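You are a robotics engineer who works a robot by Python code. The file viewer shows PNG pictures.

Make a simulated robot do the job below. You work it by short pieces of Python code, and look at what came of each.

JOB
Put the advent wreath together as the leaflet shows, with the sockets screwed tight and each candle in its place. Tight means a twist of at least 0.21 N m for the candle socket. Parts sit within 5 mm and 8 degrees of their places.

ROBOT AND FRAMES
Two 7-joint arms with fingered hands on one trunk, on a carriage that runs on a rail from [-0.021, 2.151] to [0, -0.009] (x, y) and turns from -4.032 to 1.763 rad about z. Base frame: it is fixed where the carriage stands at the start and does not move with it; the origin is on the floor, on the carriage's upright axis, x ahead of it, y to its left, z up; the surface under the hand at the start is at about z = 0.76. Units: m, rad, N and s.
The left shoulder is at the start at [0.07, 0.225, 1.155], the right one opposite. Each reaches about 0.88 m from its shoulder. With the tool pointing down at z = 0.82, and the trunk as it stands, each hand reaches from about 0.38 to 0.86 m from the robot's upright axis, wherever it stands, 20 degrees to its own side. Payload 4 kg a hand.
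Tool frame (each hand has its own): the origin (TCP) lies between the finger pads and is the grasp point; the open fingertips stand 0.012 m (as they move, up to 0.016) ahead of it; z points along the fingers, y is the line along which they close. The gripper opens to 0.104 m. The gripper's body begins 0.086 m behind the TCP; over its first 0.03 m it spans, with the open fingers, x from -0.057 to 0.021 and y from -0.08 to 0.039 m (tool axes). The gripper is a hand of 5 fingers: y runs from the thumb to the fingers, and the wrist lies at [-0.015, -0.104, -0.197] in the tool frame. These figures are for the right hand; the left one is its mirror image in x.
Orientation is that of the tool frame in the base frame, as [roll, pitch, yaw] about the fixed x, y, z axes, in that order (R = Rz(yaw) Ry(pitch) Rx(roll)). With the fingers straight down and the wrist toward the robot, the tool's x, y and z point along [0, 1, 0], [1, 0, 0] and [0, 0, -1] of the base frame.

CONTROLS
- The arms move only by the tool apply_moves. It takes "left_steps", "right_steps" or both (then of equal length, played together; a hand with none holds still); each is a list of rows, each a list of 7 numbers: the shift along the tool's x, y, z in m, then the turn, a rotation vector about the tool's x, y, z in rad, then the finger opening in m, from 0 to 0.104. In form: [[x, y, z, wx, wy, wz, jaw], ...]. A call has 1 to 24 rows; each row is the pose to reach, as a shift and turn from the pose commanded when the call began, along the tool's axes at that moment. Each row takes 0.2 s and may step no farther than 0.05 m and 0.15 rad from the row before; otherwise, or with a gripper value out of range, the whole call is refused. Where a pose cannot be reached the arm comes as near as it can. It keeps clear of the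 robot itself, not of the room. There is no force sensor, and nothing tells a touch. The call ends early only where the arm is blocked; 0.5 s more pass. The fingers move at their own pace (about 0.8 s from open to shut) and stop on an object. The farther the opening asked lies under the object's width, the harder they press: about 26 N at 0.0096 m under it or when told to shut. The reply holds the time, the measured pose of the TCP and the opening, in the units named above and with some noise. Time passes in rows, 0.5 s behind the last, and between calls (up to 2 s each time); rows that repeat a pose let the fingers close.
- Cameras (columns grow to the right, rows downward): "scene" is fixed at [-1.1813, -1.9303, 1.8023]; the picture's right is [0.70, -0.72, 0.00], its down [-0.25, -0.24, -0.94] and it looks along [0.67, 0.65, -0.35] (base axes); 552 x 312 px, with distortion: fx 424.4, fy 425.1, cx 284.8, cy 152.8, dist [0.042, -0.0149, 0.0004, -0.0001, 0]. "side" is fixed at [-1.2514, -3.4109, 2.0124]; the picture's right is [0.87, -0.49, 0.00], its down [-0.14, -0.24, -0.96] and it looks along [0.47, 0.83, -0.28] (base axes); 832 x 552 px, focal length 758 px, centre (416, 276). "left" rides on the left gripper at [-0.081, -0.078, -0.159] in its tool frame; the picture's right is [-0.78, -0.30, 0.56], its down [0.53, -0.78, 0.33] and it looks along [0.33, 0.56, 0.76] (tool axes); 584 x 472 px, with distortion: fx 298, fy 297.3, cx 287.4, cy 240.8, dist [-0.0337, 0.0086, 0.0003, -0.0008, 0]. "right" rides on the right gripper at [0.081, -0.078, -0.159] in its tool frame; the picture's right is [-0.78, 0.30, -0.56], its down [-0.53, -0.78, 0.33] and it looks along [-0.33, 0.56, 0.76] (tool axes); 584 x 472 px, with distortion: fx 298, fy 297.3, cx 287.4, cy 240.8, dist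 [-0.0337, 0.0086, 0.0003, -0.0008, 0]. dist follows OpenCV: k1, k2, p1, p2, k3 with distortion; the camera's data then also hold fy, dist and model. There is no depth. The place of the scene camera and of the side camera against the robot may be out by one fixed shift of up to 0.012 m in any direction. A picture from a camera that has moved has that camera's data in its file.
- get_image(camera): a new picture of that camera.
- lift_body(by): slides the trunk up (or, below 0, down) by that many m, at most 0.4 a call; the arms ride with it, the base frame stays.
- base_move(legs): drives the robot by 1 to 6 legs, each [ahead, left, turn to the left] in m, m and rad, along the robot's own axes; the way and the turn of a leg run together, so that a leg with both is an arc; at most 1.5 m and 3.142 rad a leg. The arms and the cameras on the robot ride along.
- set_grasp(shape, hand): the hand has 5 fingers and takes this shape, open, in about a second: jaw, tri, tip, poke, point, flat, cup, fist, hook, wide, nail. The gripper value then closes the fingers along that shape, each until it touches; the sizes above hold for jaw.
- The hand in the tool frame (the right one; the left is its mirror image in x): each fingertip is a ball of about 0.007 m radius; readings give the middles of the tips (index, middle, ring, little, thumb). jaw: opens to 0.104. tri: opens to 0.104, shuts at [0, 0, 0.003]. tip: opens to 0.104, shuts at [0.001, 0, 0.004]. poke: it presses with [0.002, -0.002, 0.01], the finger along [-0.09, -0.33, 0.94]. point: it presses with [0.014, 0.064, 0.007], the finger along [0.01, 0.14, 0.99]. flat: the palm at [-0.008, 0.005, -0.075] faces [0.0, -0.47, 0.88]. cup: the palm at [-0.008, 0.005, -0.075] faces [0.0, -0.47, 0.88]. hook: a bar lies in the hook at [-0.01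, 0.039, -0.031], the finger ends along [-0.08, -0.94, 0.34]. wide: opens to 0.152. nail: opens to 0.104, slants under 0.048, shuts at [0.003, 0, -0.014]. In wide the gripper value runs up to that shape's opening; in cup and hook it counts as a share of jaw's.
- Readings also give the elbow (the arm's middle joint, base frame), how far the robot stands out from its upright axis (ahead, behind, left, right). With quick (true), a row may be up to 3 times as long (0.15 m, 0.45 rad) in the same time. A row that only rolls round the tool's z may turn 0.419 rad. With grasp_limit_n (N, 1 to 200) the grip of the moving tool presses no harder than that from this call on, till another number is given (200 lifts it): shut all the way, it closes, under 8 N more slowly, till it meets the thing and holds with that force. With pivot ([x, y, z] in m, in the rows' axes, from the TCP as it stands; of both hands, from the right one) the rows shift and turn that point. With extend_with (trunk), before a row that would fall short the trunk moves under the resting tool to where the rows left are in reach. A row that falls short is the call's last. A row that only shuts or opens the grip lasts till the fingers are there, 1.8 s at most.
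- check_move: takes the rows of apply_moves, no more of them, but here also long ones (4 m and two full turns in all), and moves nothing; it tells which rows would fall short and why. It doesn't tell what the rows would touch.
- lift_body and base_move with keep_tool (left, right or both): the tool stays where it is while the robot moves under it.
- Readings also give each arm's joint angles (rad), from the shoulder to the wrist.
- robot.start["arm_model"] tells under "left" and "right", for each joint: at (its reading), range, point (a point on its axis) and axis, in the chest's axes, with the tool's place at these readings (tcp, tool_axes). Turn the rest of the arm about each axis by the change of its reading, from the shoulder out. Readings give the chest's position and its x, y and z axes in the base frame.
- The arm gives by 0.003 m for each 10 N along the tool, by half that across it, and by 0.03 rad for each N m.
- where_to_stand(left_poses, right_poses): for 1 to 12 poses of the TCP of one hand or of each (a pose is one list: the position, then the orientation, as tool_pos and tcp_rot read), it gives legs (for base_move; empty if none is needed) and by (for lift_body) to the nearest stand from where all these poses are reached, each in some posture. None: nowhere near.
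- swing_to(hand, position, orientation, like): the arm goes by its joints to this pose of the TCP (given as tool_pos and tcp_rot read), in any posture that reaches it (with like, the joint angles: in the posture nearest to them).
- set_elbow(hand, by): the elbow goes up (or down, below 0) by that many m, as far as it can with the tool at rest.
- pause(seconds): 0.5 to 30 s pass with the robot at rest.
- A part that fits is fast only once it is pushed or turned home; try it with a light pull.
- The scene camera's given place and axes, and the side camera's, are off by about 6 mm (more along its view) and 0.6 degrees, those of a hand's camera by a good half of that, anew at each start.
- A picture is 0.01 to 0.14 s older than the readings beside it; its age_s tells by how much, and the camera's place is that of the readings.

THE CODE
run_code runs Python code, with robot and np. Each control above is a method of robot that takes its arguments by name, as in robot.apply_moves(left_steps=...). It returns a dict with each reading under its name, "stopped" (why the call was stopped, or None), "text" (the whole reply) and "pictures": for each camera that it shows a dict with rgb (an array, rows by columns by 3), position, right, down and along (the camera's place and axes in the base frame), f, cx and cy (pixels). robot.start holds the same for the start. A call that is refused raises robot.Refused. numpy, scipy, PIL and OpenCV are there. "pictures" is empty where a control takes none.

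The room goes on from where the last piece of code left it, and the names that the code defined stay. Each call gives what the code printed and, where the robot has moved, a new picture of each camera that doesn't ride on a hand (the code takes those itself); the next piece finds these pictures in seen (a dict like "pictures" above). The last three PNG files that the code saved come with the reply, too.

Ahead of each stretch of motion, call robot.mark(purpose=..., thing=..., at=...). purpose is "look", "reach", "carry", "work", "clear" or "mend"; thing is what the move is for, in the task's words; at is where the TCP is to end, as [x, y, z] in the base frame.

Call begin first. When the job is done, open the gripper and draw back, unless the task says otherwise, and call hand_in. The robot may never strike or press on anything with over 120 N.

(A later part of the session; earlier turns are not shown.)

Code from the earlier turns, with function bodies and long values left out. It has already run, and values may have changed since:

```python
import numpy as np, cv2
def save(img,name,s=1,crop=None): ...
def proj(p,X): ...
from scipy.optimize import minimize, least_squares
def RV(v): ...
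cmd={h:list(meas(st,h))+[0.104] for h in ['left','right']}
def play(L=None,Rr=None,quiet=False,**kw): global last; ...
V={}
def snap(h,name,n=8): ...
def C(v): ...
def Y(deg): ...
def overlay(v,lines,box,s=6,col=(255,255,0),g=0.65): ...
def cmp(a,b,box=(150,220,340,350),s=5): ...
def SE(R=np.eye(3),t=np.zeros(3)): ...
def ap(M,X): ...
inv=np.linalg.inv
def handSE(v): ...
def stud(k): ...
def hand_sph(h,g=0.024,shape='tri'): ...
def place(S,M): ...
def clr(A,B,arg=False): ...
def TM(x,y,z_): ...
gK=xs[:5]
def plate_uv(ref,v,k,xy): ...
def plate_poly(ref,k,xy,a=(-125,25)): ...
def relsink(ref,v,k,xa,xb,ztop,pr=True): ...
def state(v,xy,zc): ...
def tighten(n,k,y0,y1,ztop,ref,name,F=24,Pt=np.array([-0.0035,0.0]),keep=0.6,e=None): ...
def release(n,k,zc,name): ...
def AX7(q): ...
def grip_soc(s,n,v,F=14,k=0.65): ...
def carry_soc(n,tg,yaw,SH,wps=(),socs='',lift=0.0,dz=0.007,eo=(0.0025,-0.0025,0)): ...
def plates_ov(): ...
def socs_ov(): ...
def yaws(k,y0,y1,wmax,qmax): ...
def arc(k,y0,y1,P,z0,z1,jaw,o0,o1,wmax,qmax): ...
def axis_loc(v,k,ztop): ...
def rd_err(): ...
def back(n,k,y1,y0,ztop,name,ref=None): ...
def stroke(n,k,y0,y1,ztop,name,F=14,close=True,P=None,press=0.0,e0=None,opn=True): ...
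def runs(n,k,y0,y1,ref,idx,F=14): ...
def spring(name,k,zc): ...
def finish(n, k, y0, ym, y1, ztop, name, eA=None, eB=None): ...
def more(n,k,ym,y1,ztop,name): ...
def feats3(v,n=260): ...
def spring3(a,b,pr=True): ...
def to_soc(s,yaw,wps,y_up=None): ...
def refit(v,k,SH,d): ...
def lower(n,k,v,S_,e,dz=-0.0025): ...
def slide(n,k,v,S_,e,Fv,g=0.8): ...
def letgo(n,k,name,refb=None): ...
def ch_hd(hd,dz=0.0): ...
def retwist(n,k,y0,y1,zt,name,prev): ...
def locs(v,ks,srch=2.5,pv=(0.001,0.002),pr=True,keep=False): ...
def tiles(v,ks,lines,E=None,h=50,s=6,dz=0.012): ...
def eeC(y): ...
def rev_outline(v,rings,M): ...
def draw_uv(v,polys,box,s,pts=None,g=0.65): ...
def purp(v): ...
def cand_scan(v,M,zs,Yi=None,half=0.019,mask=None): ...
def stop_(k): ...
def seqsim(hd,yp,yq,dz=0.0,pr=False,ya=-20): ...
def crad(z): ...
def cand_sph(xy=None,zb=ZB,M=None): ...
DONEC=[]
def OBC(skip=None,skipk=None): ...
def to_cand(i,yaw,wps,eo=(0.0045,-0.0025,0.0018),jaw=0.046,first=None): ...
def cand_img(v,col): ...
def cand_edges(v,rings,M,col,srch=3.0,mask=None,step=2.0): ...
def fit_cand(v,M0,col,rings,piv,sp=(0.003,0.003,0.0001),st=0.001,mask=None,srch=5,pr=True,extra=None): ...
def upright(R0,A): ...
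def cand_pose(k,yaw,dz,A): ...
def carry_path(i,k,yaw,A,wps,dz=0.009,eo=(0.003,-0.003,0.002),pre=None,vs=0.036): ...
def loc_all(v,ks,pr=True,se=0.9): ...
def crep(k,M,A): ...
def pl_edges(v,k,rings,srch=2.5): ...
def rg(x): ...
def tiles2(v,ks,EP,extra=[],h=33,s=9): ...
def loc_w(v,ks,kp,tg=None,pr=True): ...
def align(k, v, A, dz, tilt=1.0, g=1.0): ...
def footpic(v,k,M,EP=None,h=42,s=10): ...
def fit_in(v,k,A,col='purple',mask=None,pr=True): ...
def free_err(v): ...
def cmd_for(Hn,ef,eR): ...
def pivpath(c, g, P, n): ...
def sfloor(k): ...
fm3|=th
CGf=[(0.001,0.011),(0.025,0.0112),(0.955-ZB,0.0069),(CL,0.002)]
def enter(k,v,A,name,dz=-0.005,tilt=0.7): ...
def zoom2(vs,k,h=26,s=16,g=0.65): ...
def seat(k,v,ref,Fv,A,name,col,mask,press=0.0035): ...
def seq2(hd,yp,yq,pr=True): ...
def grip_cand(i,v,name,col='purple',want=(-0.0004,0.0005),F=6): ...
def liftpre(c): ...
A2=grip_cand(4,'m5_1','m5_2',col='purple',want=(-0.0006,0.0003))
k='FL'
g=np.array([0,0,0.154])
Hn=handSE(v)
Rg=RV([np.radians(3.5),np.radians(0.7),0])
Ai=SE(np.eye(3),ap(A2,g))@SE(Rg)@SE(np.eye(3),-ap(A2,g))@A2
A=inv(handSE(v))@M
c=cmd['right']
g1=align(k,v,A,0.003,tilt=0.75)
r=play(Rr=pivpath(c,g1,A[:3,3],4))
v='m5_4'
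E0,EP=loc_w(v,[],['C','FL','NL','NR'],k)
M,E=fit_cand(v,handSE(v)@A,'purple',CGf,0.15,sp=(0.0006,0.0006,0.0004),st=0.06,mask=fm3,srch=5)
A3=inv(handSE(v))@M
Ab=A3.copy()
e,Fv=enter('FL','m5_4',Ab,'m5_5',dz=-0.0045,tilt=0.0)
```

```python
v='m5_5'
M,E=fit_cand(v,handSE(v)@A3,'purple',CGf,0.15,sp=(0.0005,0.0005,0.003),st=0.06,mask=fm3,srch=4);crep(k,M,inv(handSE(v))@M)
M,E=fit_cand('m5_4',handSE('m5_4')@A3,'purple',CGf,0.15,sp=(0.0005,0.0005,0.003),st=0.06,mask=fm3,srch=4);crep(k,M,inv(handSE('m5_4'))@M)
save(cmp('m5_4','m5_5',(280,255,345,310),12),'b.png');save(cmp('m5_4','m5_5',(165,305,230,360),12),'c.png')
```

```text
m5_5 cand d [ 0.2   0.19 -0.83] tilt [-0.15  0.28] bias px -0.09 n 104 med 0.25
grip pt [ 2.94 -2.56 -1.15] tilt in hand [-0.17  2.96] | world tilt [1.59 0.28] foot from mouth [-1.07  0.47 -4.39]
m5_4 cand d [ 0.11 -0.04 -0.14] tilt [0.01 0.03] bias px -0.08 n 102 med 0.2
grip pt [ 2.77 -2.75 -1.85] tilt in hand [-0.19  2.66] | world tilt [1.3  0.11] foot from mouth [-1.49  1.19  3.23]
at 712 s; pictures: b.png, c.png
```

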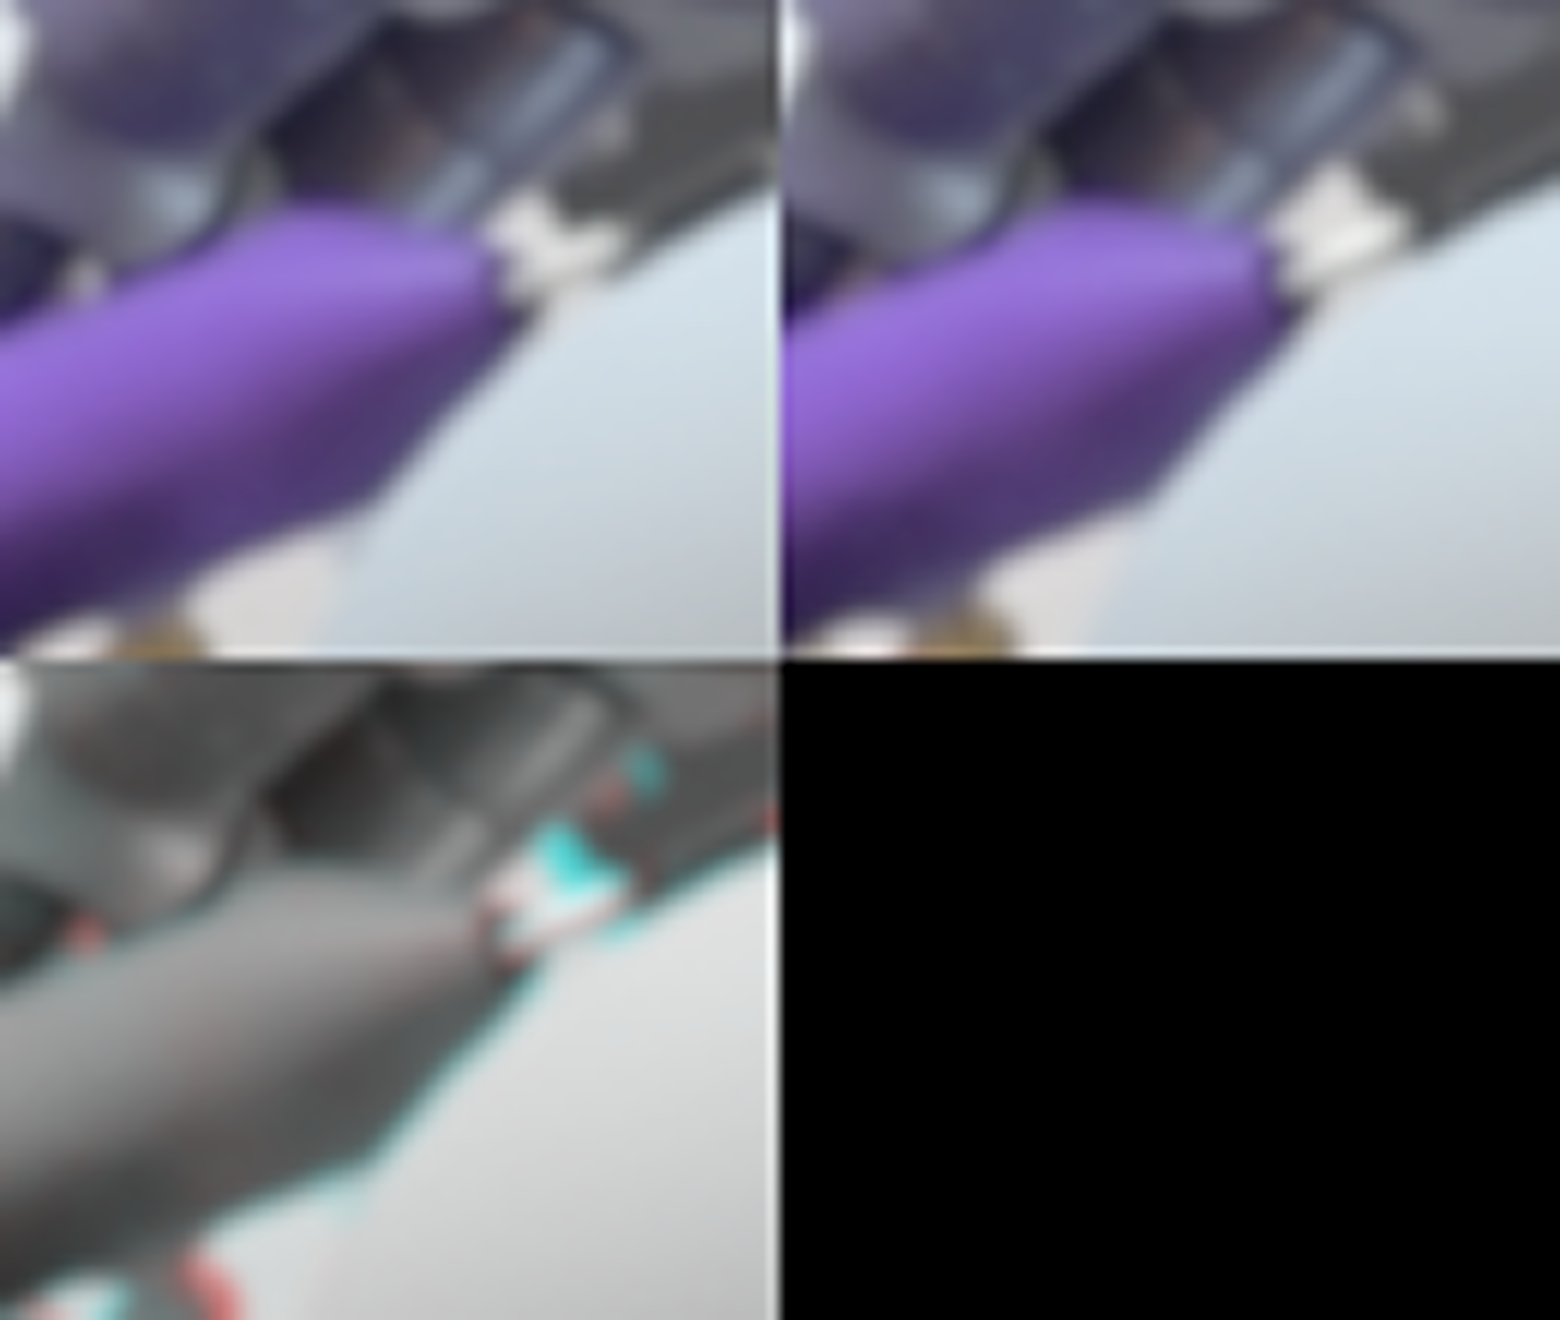

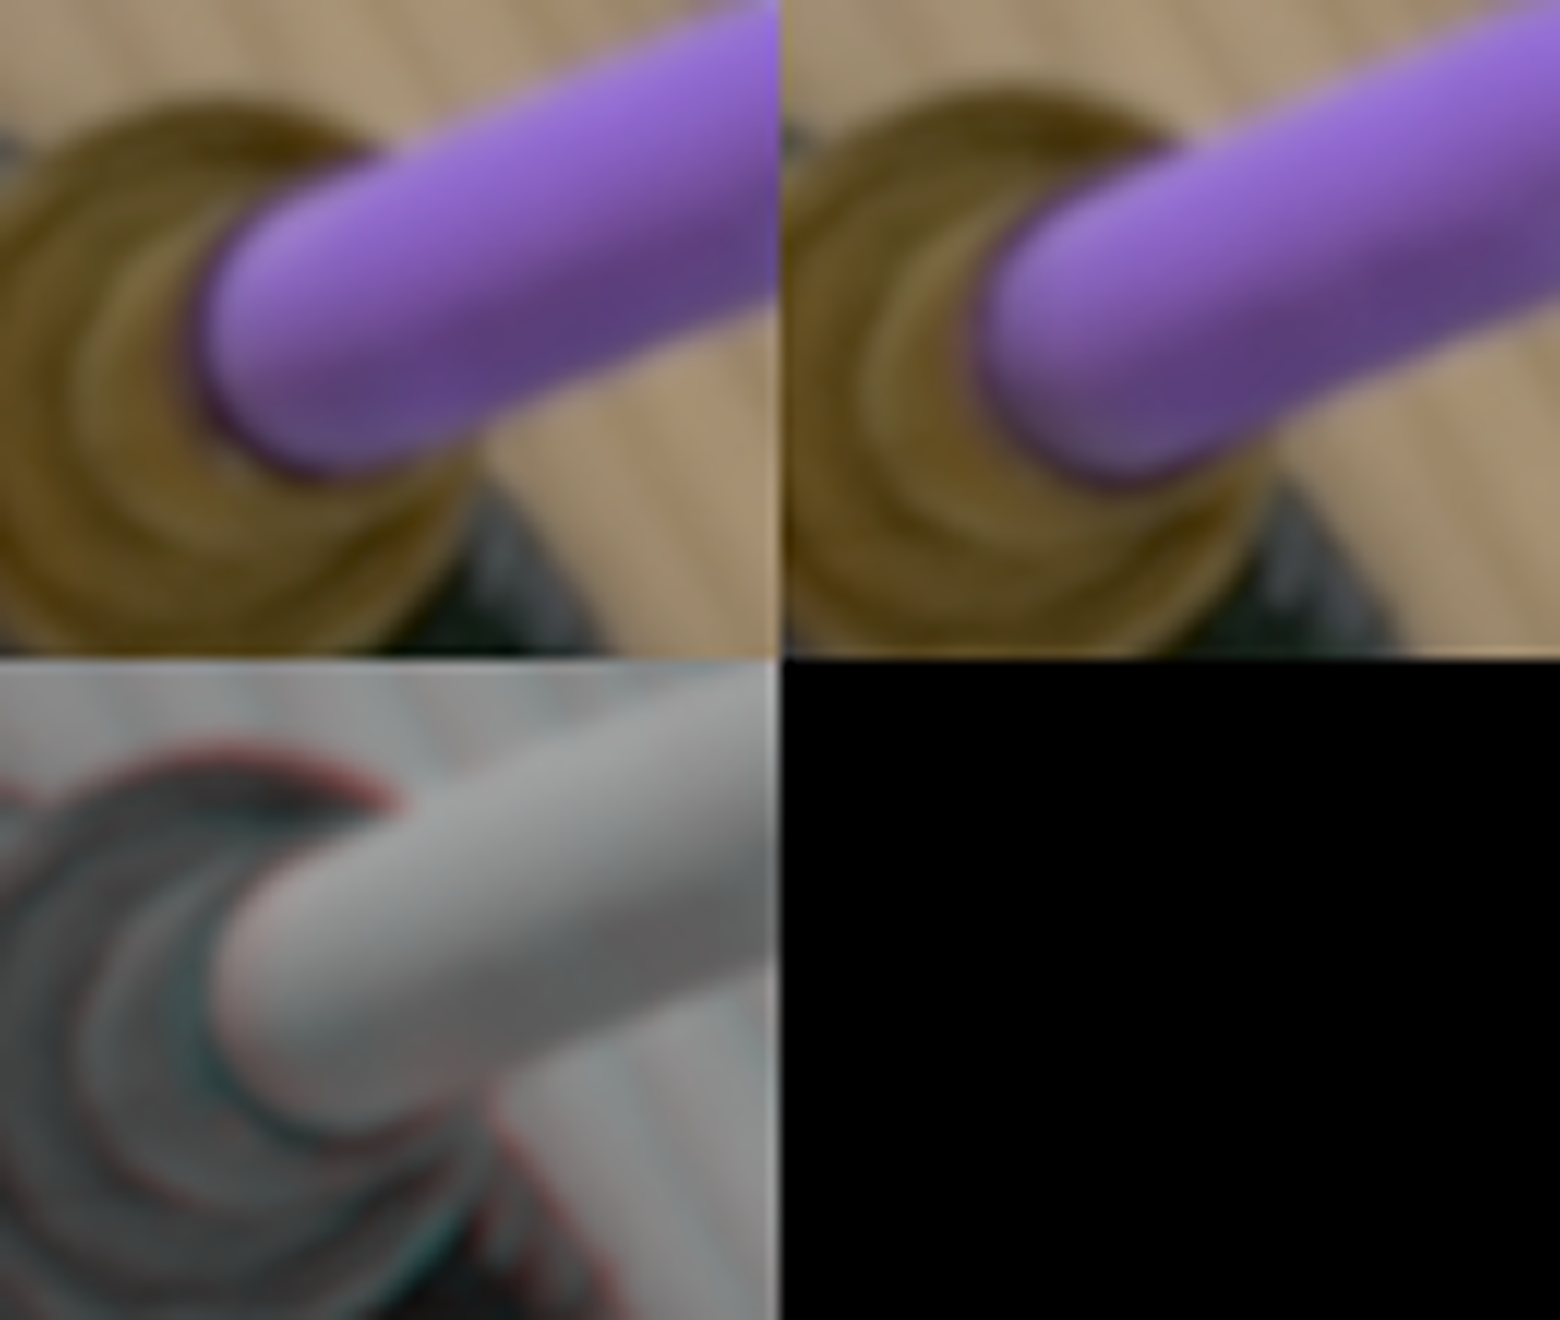

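```python
e=seat('FL','m5_5','m5_4',Fv,A3,'m5_6','purple',fm3)
v='m5_6';M0=TM(*stud('FL')[:2],sfloor('FL'))
M,E=fit_cand(v,M0,'purple',CGf[1:],0.15,sp=(0.0012,0.0012,0.004),st=0.04,mask=fm3,srch=6);crep('FL',M,inv(handSE(v))@M)
save(np.hstack([draw_uv(v,[rev_outline(v,CGf[1:],M0)],(170,240,350,360),5),draw_uv(v,[rev_outline(v,CGf[1:],M)],(170,240,350,360),5,E)]),'b.png')
```

```text
right pos [ 0.6122 -0.3742  0.999 ] err mm [ 3.8 -3.6  3.8] rot err [-0.003 -0.01   0.001] gap 0.0068 q [1.011, 1.789, -1.264, 1.723, 1.888, -0.667, -0.361]
[[0.0083, 0.0079, 0.0039], [-0.0082, 0.004, 0.0038], [-0.0249, -0.0034, -0.0648], [-0.0371, -0.006, -0.0695], [0.0005, -0.0155, 0.0024]]
m5_6 n 51 d [-0.63 -1.35  0.19  0.92  1.19 -0.66] med res 0.24
err [ 1.7 -2.5  3.6]
grip pt [ 2.86 -2.82 -1.99] tilt in hand [-0.17  2.64] | world tilt [1.05 0.09] foot from mouth [ -1.55   0.8  -26.25]
m5_6 cand d [1.8  1.72 0.39] tilt [-0.5   1.59] bias px 0.01 n 100 med 0.24
grip pt [ 3.17 -1.82 -4.12] tilt in hand [-0.09  3.32] | world tilt [1.59 0.5 ] foot from mouth [ -2.37   0.41 -24.05]
at 714 s; pictures: scene, side, c.png, b.png
```

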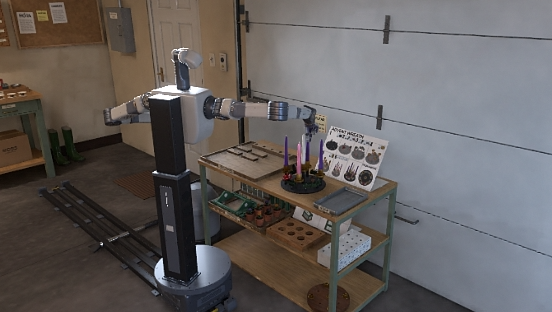

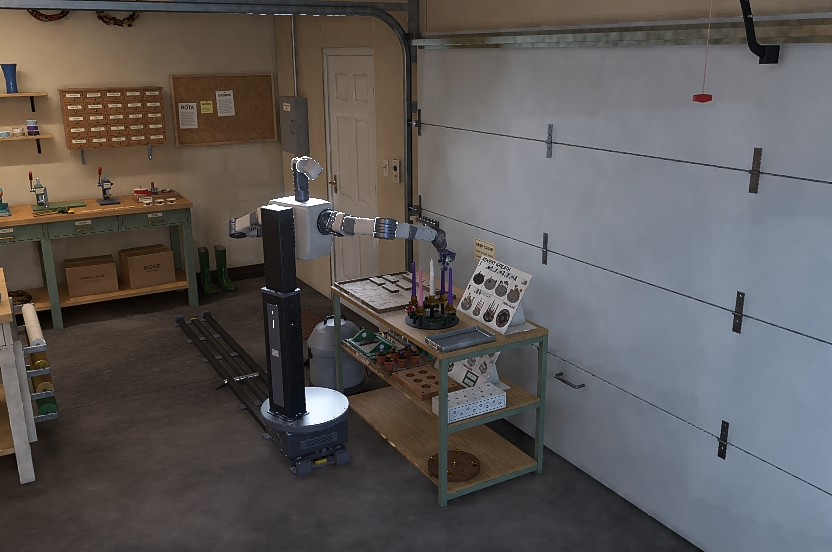

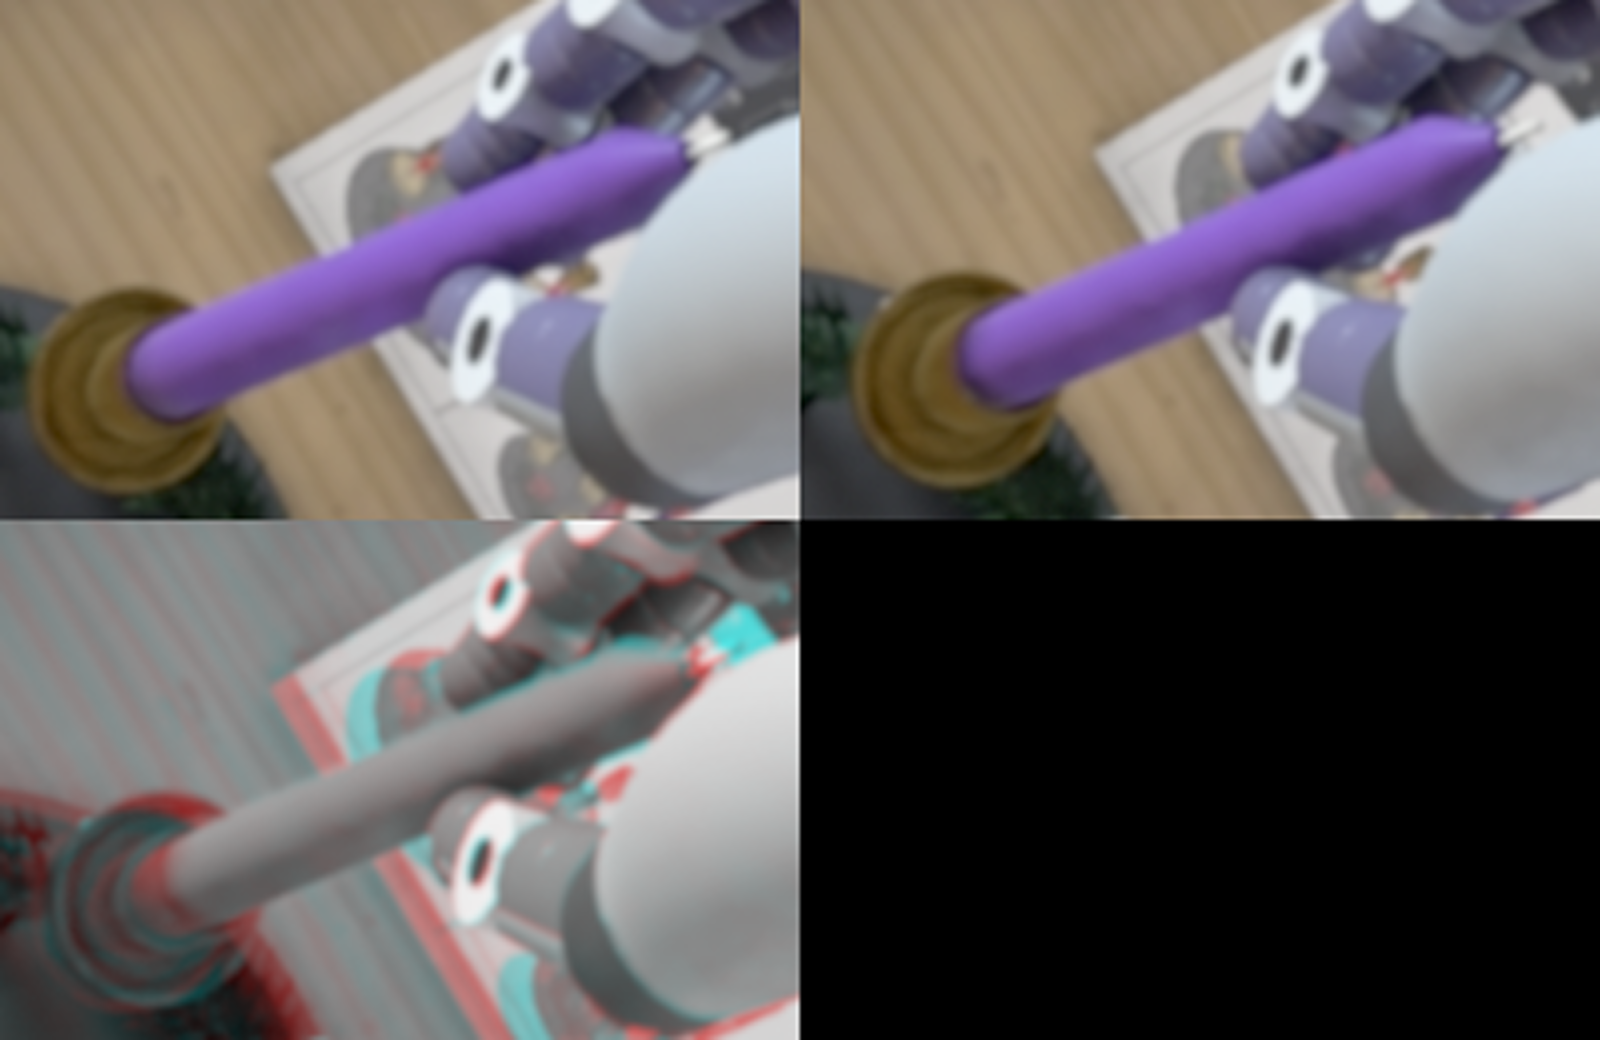

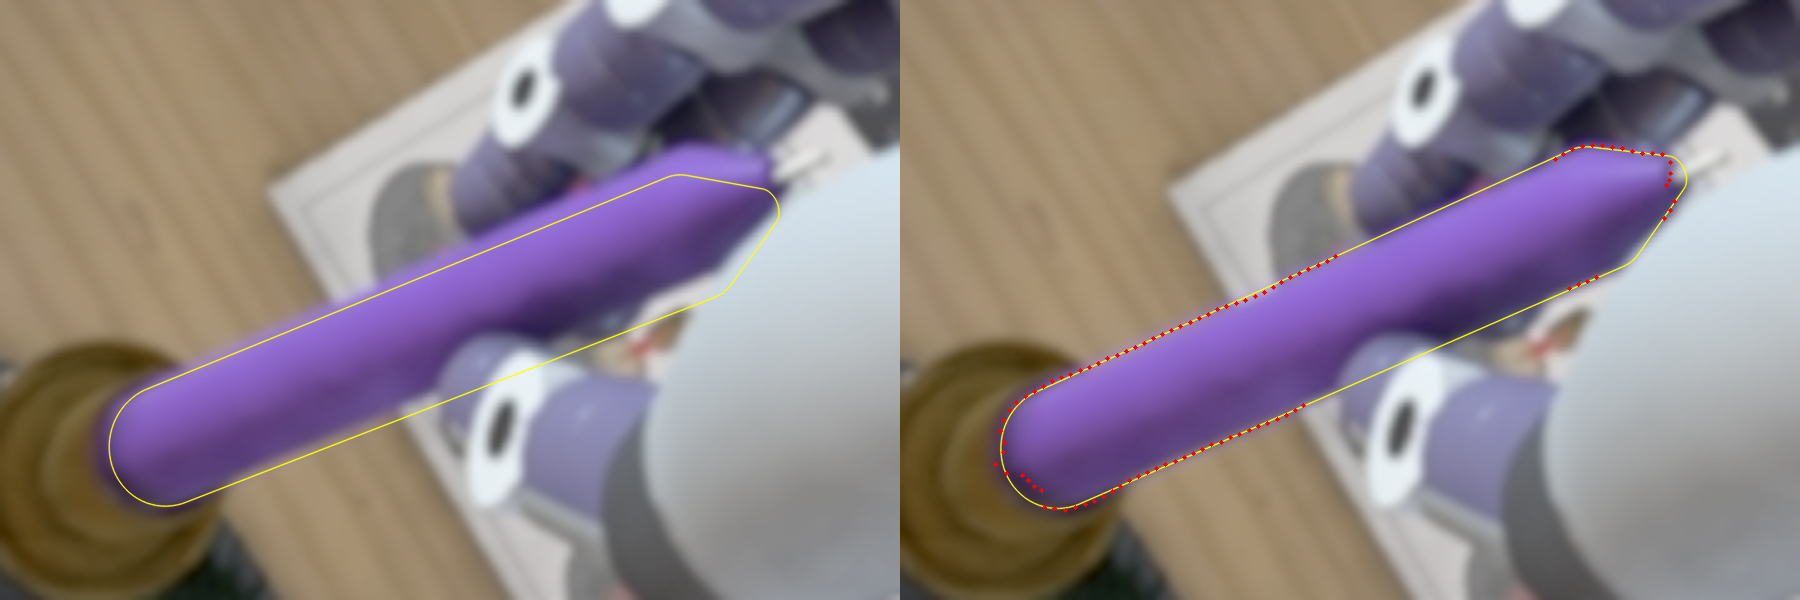

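```python
DONEC.append('FL')
c=cmd['right']
Tc=inv(handSE('m5_6'))
p0=C('m5_6');print(p0.keys())
def pcam(p,R):
    q=dict(p0);T=SE(R,p)@Tc
    q['position']=ap(T,np.array(p0['position']))
    for kk in ('right','down','along'): q[kk]=T[:3,:3]@np.array(p0[kk])
    return q
pts=np.array([np.r_[stud(k)[:2],z] for k in DONEC for z in (stop_(k)-0.03,sfloor(k)+0.205)])
ob=OBC()
for p,yw in [((0.40,-0.22,1.13),30),((0.40,-0.25,1.15),15),((0.42,-0.22,1.15),5),((0.45,-0.20,1.13),0),((0.47,-0.20,1.13),-10),((0.36,-0.28,1.15),25),((0.5,-0.2,1.12),-15)]:
    q=pcam(np.array(p),Y(yw));u=proj(q,pts)
    print(p,yw,'clr',round(clr(place(hand_sph('right',0.05),SE(Y(yw),np.array(p))),ob),3),np.round(u).astype(int).tolist())
save(overlay('m4_7',[],(0,0,584,472),2),'b.png')
```

```text
dict_keys(['position', 'right', 'down', 'along', 'f', 'cx', 'cy', 'fy', 'dist', 'model', 'age_s', 'rgb', 'hand', 'tcp', 'cmd', 'tips'])
(0.4, -0.22, 1.13) 30 clr 0.14 [[339, 418], [457, 438], [274, 469], [394, 525], [245, 371], [340, 370], [304, 397], [423, 409], [312, 338], [413, 324]]
(0.4, -0.25, 1.15) 15 clr 0.119 [[328, 357], [426, 351], [277, 413], [379, 433], [232, 337], [313, 320], [291, 347], [392, 336], [290, 293], [375, 263]]
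(0.42, -0.22, 1.15) 5 clr 0.133 [[334, 346], [431, 335], [294, 409], [399, 426], [240, 346], [324, 333], [299, 345], [400, 333], [289, 290], [374, 259]]
(0.45, -0.2, 1.13) 0 clr 0.138 [[343, 349], [447, 339], [309, 420], [425, 442], [249, 362], [344, 356], [309, 354], [420, 345], [295, 297], [386, 266]]
(0.47, -0.2, 1.13) -10 clr 0.136 [[339, 328], [439, 312], [315, 403], [428, 416], [249, 360], [344, 353], [307, 341], [415, 327], [285, 286], [374, 251]]
(0.36, -0.28, 1.15) 25 clr 0.119 [[327, 359], [427, 354], [269, 402], [369, 416], [237, 318], [317, 292], [292, 339], [392, 324], [299, 290], [384, 259]]
(0.5, -0.2, 1.12) -15 clr 0.135 [[340, 328], [443, 311], [321, 408], [439, 424], [251, 372], [352, 373], [309, 347], [422, 335], [282, 291], [374, 256]]
at 714 s; pictures: b.png
```

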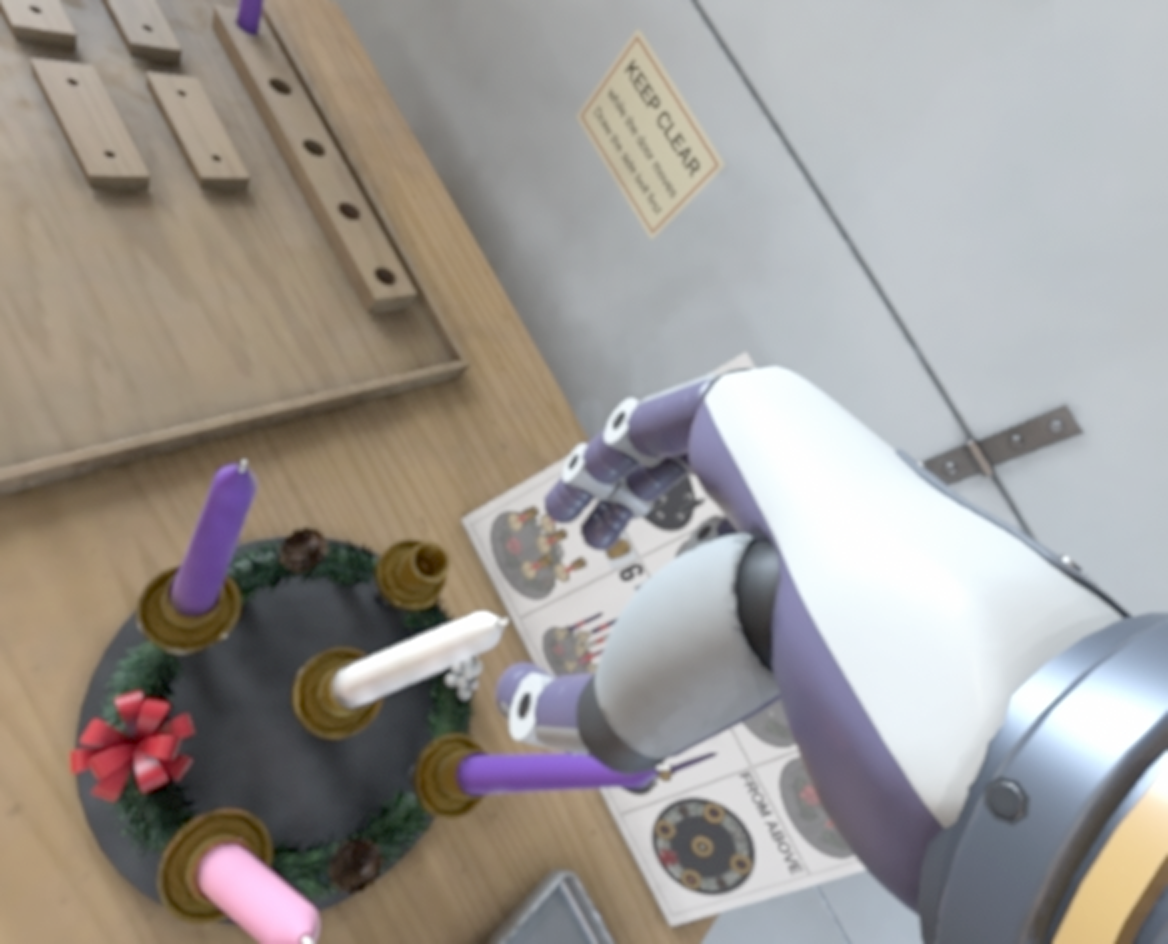

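```python
print(gK)
for k in DONEC: print(k,np.round(stud(k),4),round(stop_(k),4),round(sfloor(k),4))
def ring(v,k,r,z): 
    a=np.linspace(0,2*np.pi,60);return proj(C(v),np.c_[stud(k)[0]+r*np.cos(a),stud(k)[1]+r*np.sin(a),np.full(60,z)])
ims=[]
for v,k in [('m3_8','C'),('m4_4','FL'),('m3_7','C')]:
    u=proj(C(v),np.r_[stud(k)[:2],stop_(k)])[0].astype(int);box=(u[0]-28,u[1]-24,u[0]+22,u[1]+24)
    if box[3]>472: continue
    ims.append(np.vstack([overlay(v,[],box,12,g=0.45),draw_uv(v,[ring(v,k,gK[4],stop_(k)),ring(v,k,gK[4],sfloor(k))],box,12,g=0.45)]))
save(np.hstack(ims),'b.png')
```

```text
[0.0123 0.0168 0.015  0.0399 0.0122]
FR [ 0.5629 -0.5112  0.841 ] 0.871 0.8465
NR [ 0.4248 -0.4692  0.841 ] 0.871 0.8465
NL [ 0.4668 -0.3311  0.841 ] 0.871 0.8465
C [ 0.5149 -0.4211  0.863 ] 0.893 0.8685
FL [ 0.6049 -0.3731  0.841 ] 0.871 0.8465
at 714 s; pictures: b.png
```

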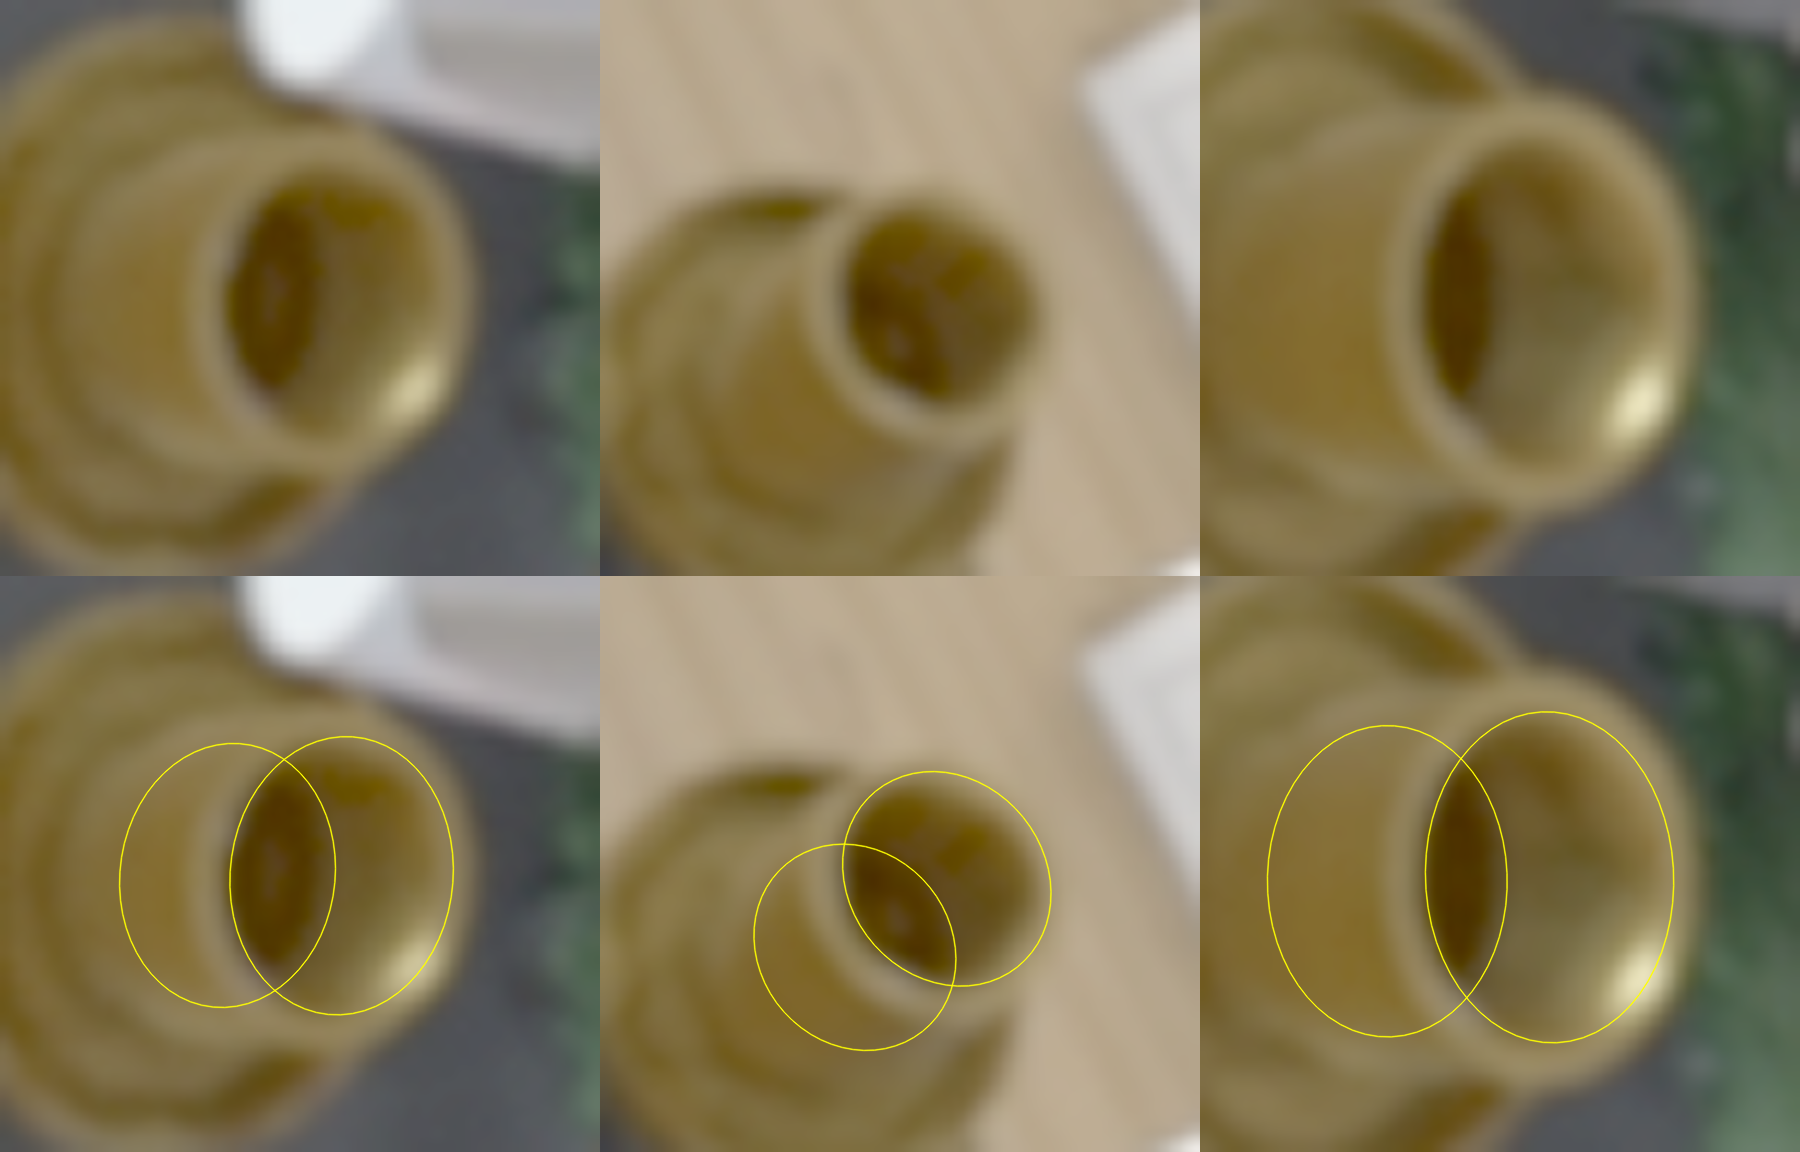

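```python
from scipy.ndimage import map_coordinates
occ={'m1':['FR'],'m2':['FR','NR'],'m3':['FR','NR','NL'],'m4':['FR','NR','NL','C']}
recs=[];tl=[]
for v in ['m1_4','m1_7','m1_12','m1_15','m1_20','m1_23','m2_3','m2_4','m2_5','m2_6','m3_3','m3_4','m3_6','m3_7','m3_8','m4_3','m4_4','m4_6','m4_7']:
    p=C(v);G=V[v]['rgb'].astype(np.float32)[...,:2].mean(2)
    for k in ['FR','NR','NL','C','FL']:
        if k in occ[v[:2]]: continue
        X=np.r_[stud(k)[:2],stop_(k)];u=proj(p,X)[0]
        if not(25<u[0]<560 and 25<u[1]<450): continue
        d=X-p['position'];D=np.linalg.norm(d[:2]);H=-d[2];e=np.r_[d[:2]/D,0];n=np.array([-e[1],e[0],0])
        s=np.arange(-0.018,0.018,0.0001)
        y=np.mean([map_coordinates(G,proj(p,X+s[:,None]*e+t*n).T[::-1],order=3) for t in (-0.0012,0,0.0012)],0)
        recs.append((v,k,D,H,s,y))
        box=(int(u[0])-20,int(u[1])-20,int(u[0])+20,int(u[1])+20);im=overlay(v,[],box,5,g=0.45).copy();cv2.putText(im,'%s %s %.2f'%(v,k,D/H),(2,14),0,0.5,(255,255,255),1);tl.append(im)
while len(tl)%9: tl.append(np.zeros_like(tl[0]))
save(np.vstack([np.hstack(tl[i:i+9]) for i in range(0,len(tl),9)]),'b.png')
print(len(recs))
```

```text
38
at 714 s; pictures: b.png
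```

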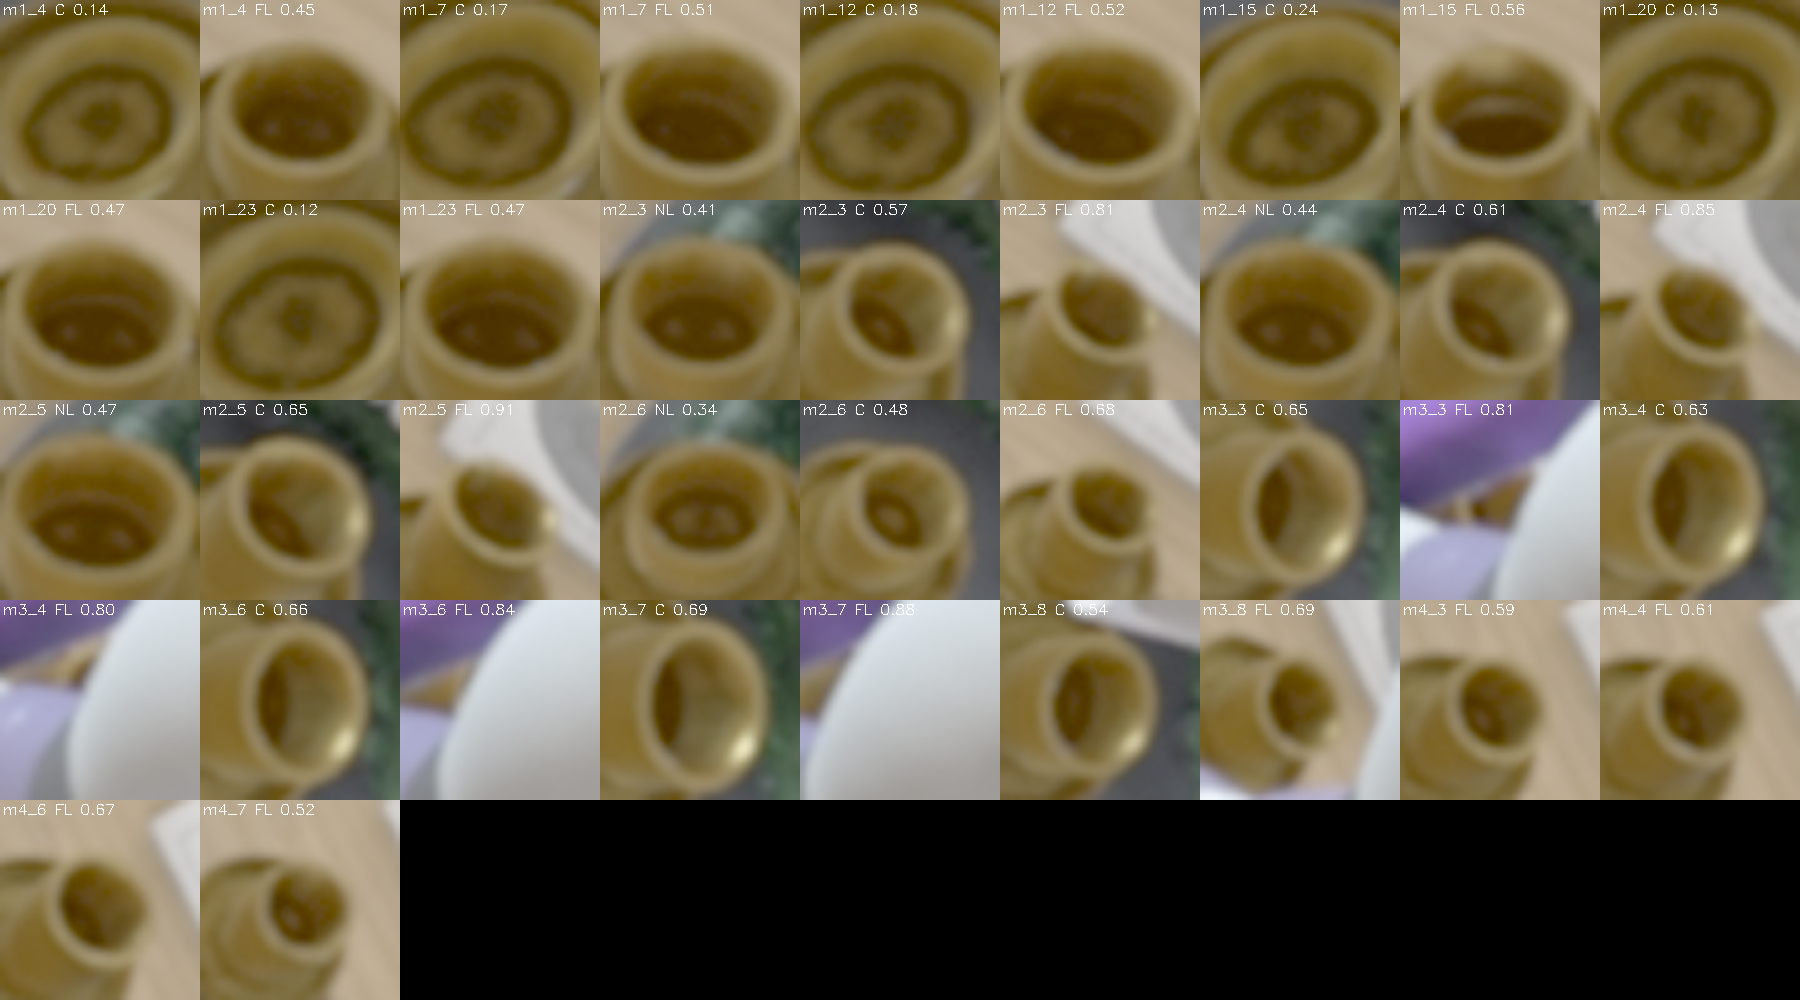

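```python
use=[r_ for r_ in recs if r_[1] in('C','NL')]
im=np.full((1400,1500,3),255,np.uint8);data=[]
for i,(v,k,D,H,s,y) in enumerate(sorted(use,key=lambda r:r[2]/r[3])):
    g=np.gradient(y)
    # near mouth edge: falling; floor's far edge: rising near the predicted place
    m=(s>-0.0145)&(s<-0.0095);j=np.where(m)[0][np.argmin(g[m])];s1=s[j]
    pr=(D+0.0116)*H/(H+0.0255)-D;m=(s>pr-0.003)&(s<pr+0.003);j2=np.where(m)[0][np.argmax(g[m])];s2=s[j2]
    data.append((D,H,s1,s2));print(v,k,'tan %.2f s1 %.2f s2 %.2f w %.2f'%(D/H,s1*1e3,s2*1e3,(s2-s1)*1e3))
    ox,oy=(i%3)*500,(i//3)*190+185
    P=np.c_[ox+(s+0.018)/0.036*480,oy-y*1.6].astype(np.int32);cv2.polylines(im,[P],False,(0,0,0),1)
    for jj in (j,j2): cv2.circle(im,tuple(int(a) for a in P[jj]),4,(255,0,0),-1)
    cv2.putText(im,'%s %s %.2f'%(v,k,D/H),(ox+150,oy-160),0,0.5,(0,0,255),1)
save(im,'b.png')
Dd=np.array(data)
o=least_squares(lambda x:((Dd[:,0]+x[0])*Dd[:,1]/(Dd[:,1]+x[1])-(Dd[:,0]-0.0122)-(Dd[:,3]-Dd[:,2]))*1e3,[0.011,0.025],x_scale=1e-3,loss='cauchy',f_scale=0.4);print(o.x,np.round(o.fun,2))
o=least_squares(lambda x:((Dd[:,0]+x[0])*Dd[:,1]/(Dd[:,1]+x[1])-Dd[:,0]-Dd[:,3])*1e3,[0.011,0.025],x_scale=1e-3,loss='cauchy',f_scale=0.4);print(o.x,np.round(o.fun,2))
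```

```text
m1_23 C tan 0.12 s1 -12.10 s2 7.30 w 19.40
m1_20 C tan 0.13 s1 -12.20 s2 7.20 w 19.40
m1_4 C tan 0.14 s1 -12.00 s2 7.00 w 19.00
m1_7 C tan 0.17 s1 -12.00 s2 6.40 w 18.40
m1_12 C tan 0.18 s1 -12.20 s2 6.00 w 18.20
m1_15 C tan 0.24 s1 -12.20 s2 4.70 w 16.90
m2_6 NL tan 0.34 s1 -10.80 s2 4.60 w 15.40
m2_3 NL tan 0.41 s1 -12.50 s2 1.40 w 13.90
m2_4 NL tan 0.44 s1 -12.40 s2 0.60 w 13.00
m2_5 NL tan 0.47 s1 -12.50 s2 0.10 w 12.60
m2_6 C tan 0.48 s1 -10.60 s2 1.10 w 11.70
m3_8 C tan 0.54 s1 -12.90 s2 -2.70 w 10.20
m2_3 C tan 0.57 s1 -12.90 s2 -2.40 w 10.50
m2_4 C tan 0.61 s1 -12.90 s2 -3.10 w 9.80
m3_4 C tan 0.63 s1 -12.70 s2 -3.90 w 8.80
m3_3 C tan 0.65 s1 -12.80 s2 -4.20 w 8.60
m2_5 C tan 0.65 s1 -13.00 s2 -4.10 w 8.90
m3_6 C tan 0.66 s1 -12.40 s2 -4.20 w 8.20
m3_7 C tan 0.69 s1 -12.90 s2 -5.80 w 7.10
[0.0106 0.0223] [ 0.04 -0.09  0.19  0.02 -0.02  0.18 -0.28 -0.43 -0.03 -0.18  0.44  0.7  -0.3  -0.38  0.17  0.04 -0.35  0.22  0.6 ]
[0.0109 0.0236] [ 0.06  0.03  0.11 -0.11  0.03  0.17 -1.81 -0.34 -0.08 -0.16 -1.45  1.03 -0.01 -0.13  0.19  0.14 -0.04 -0.09  0.76]
at 714 s; pictures: b.png
```

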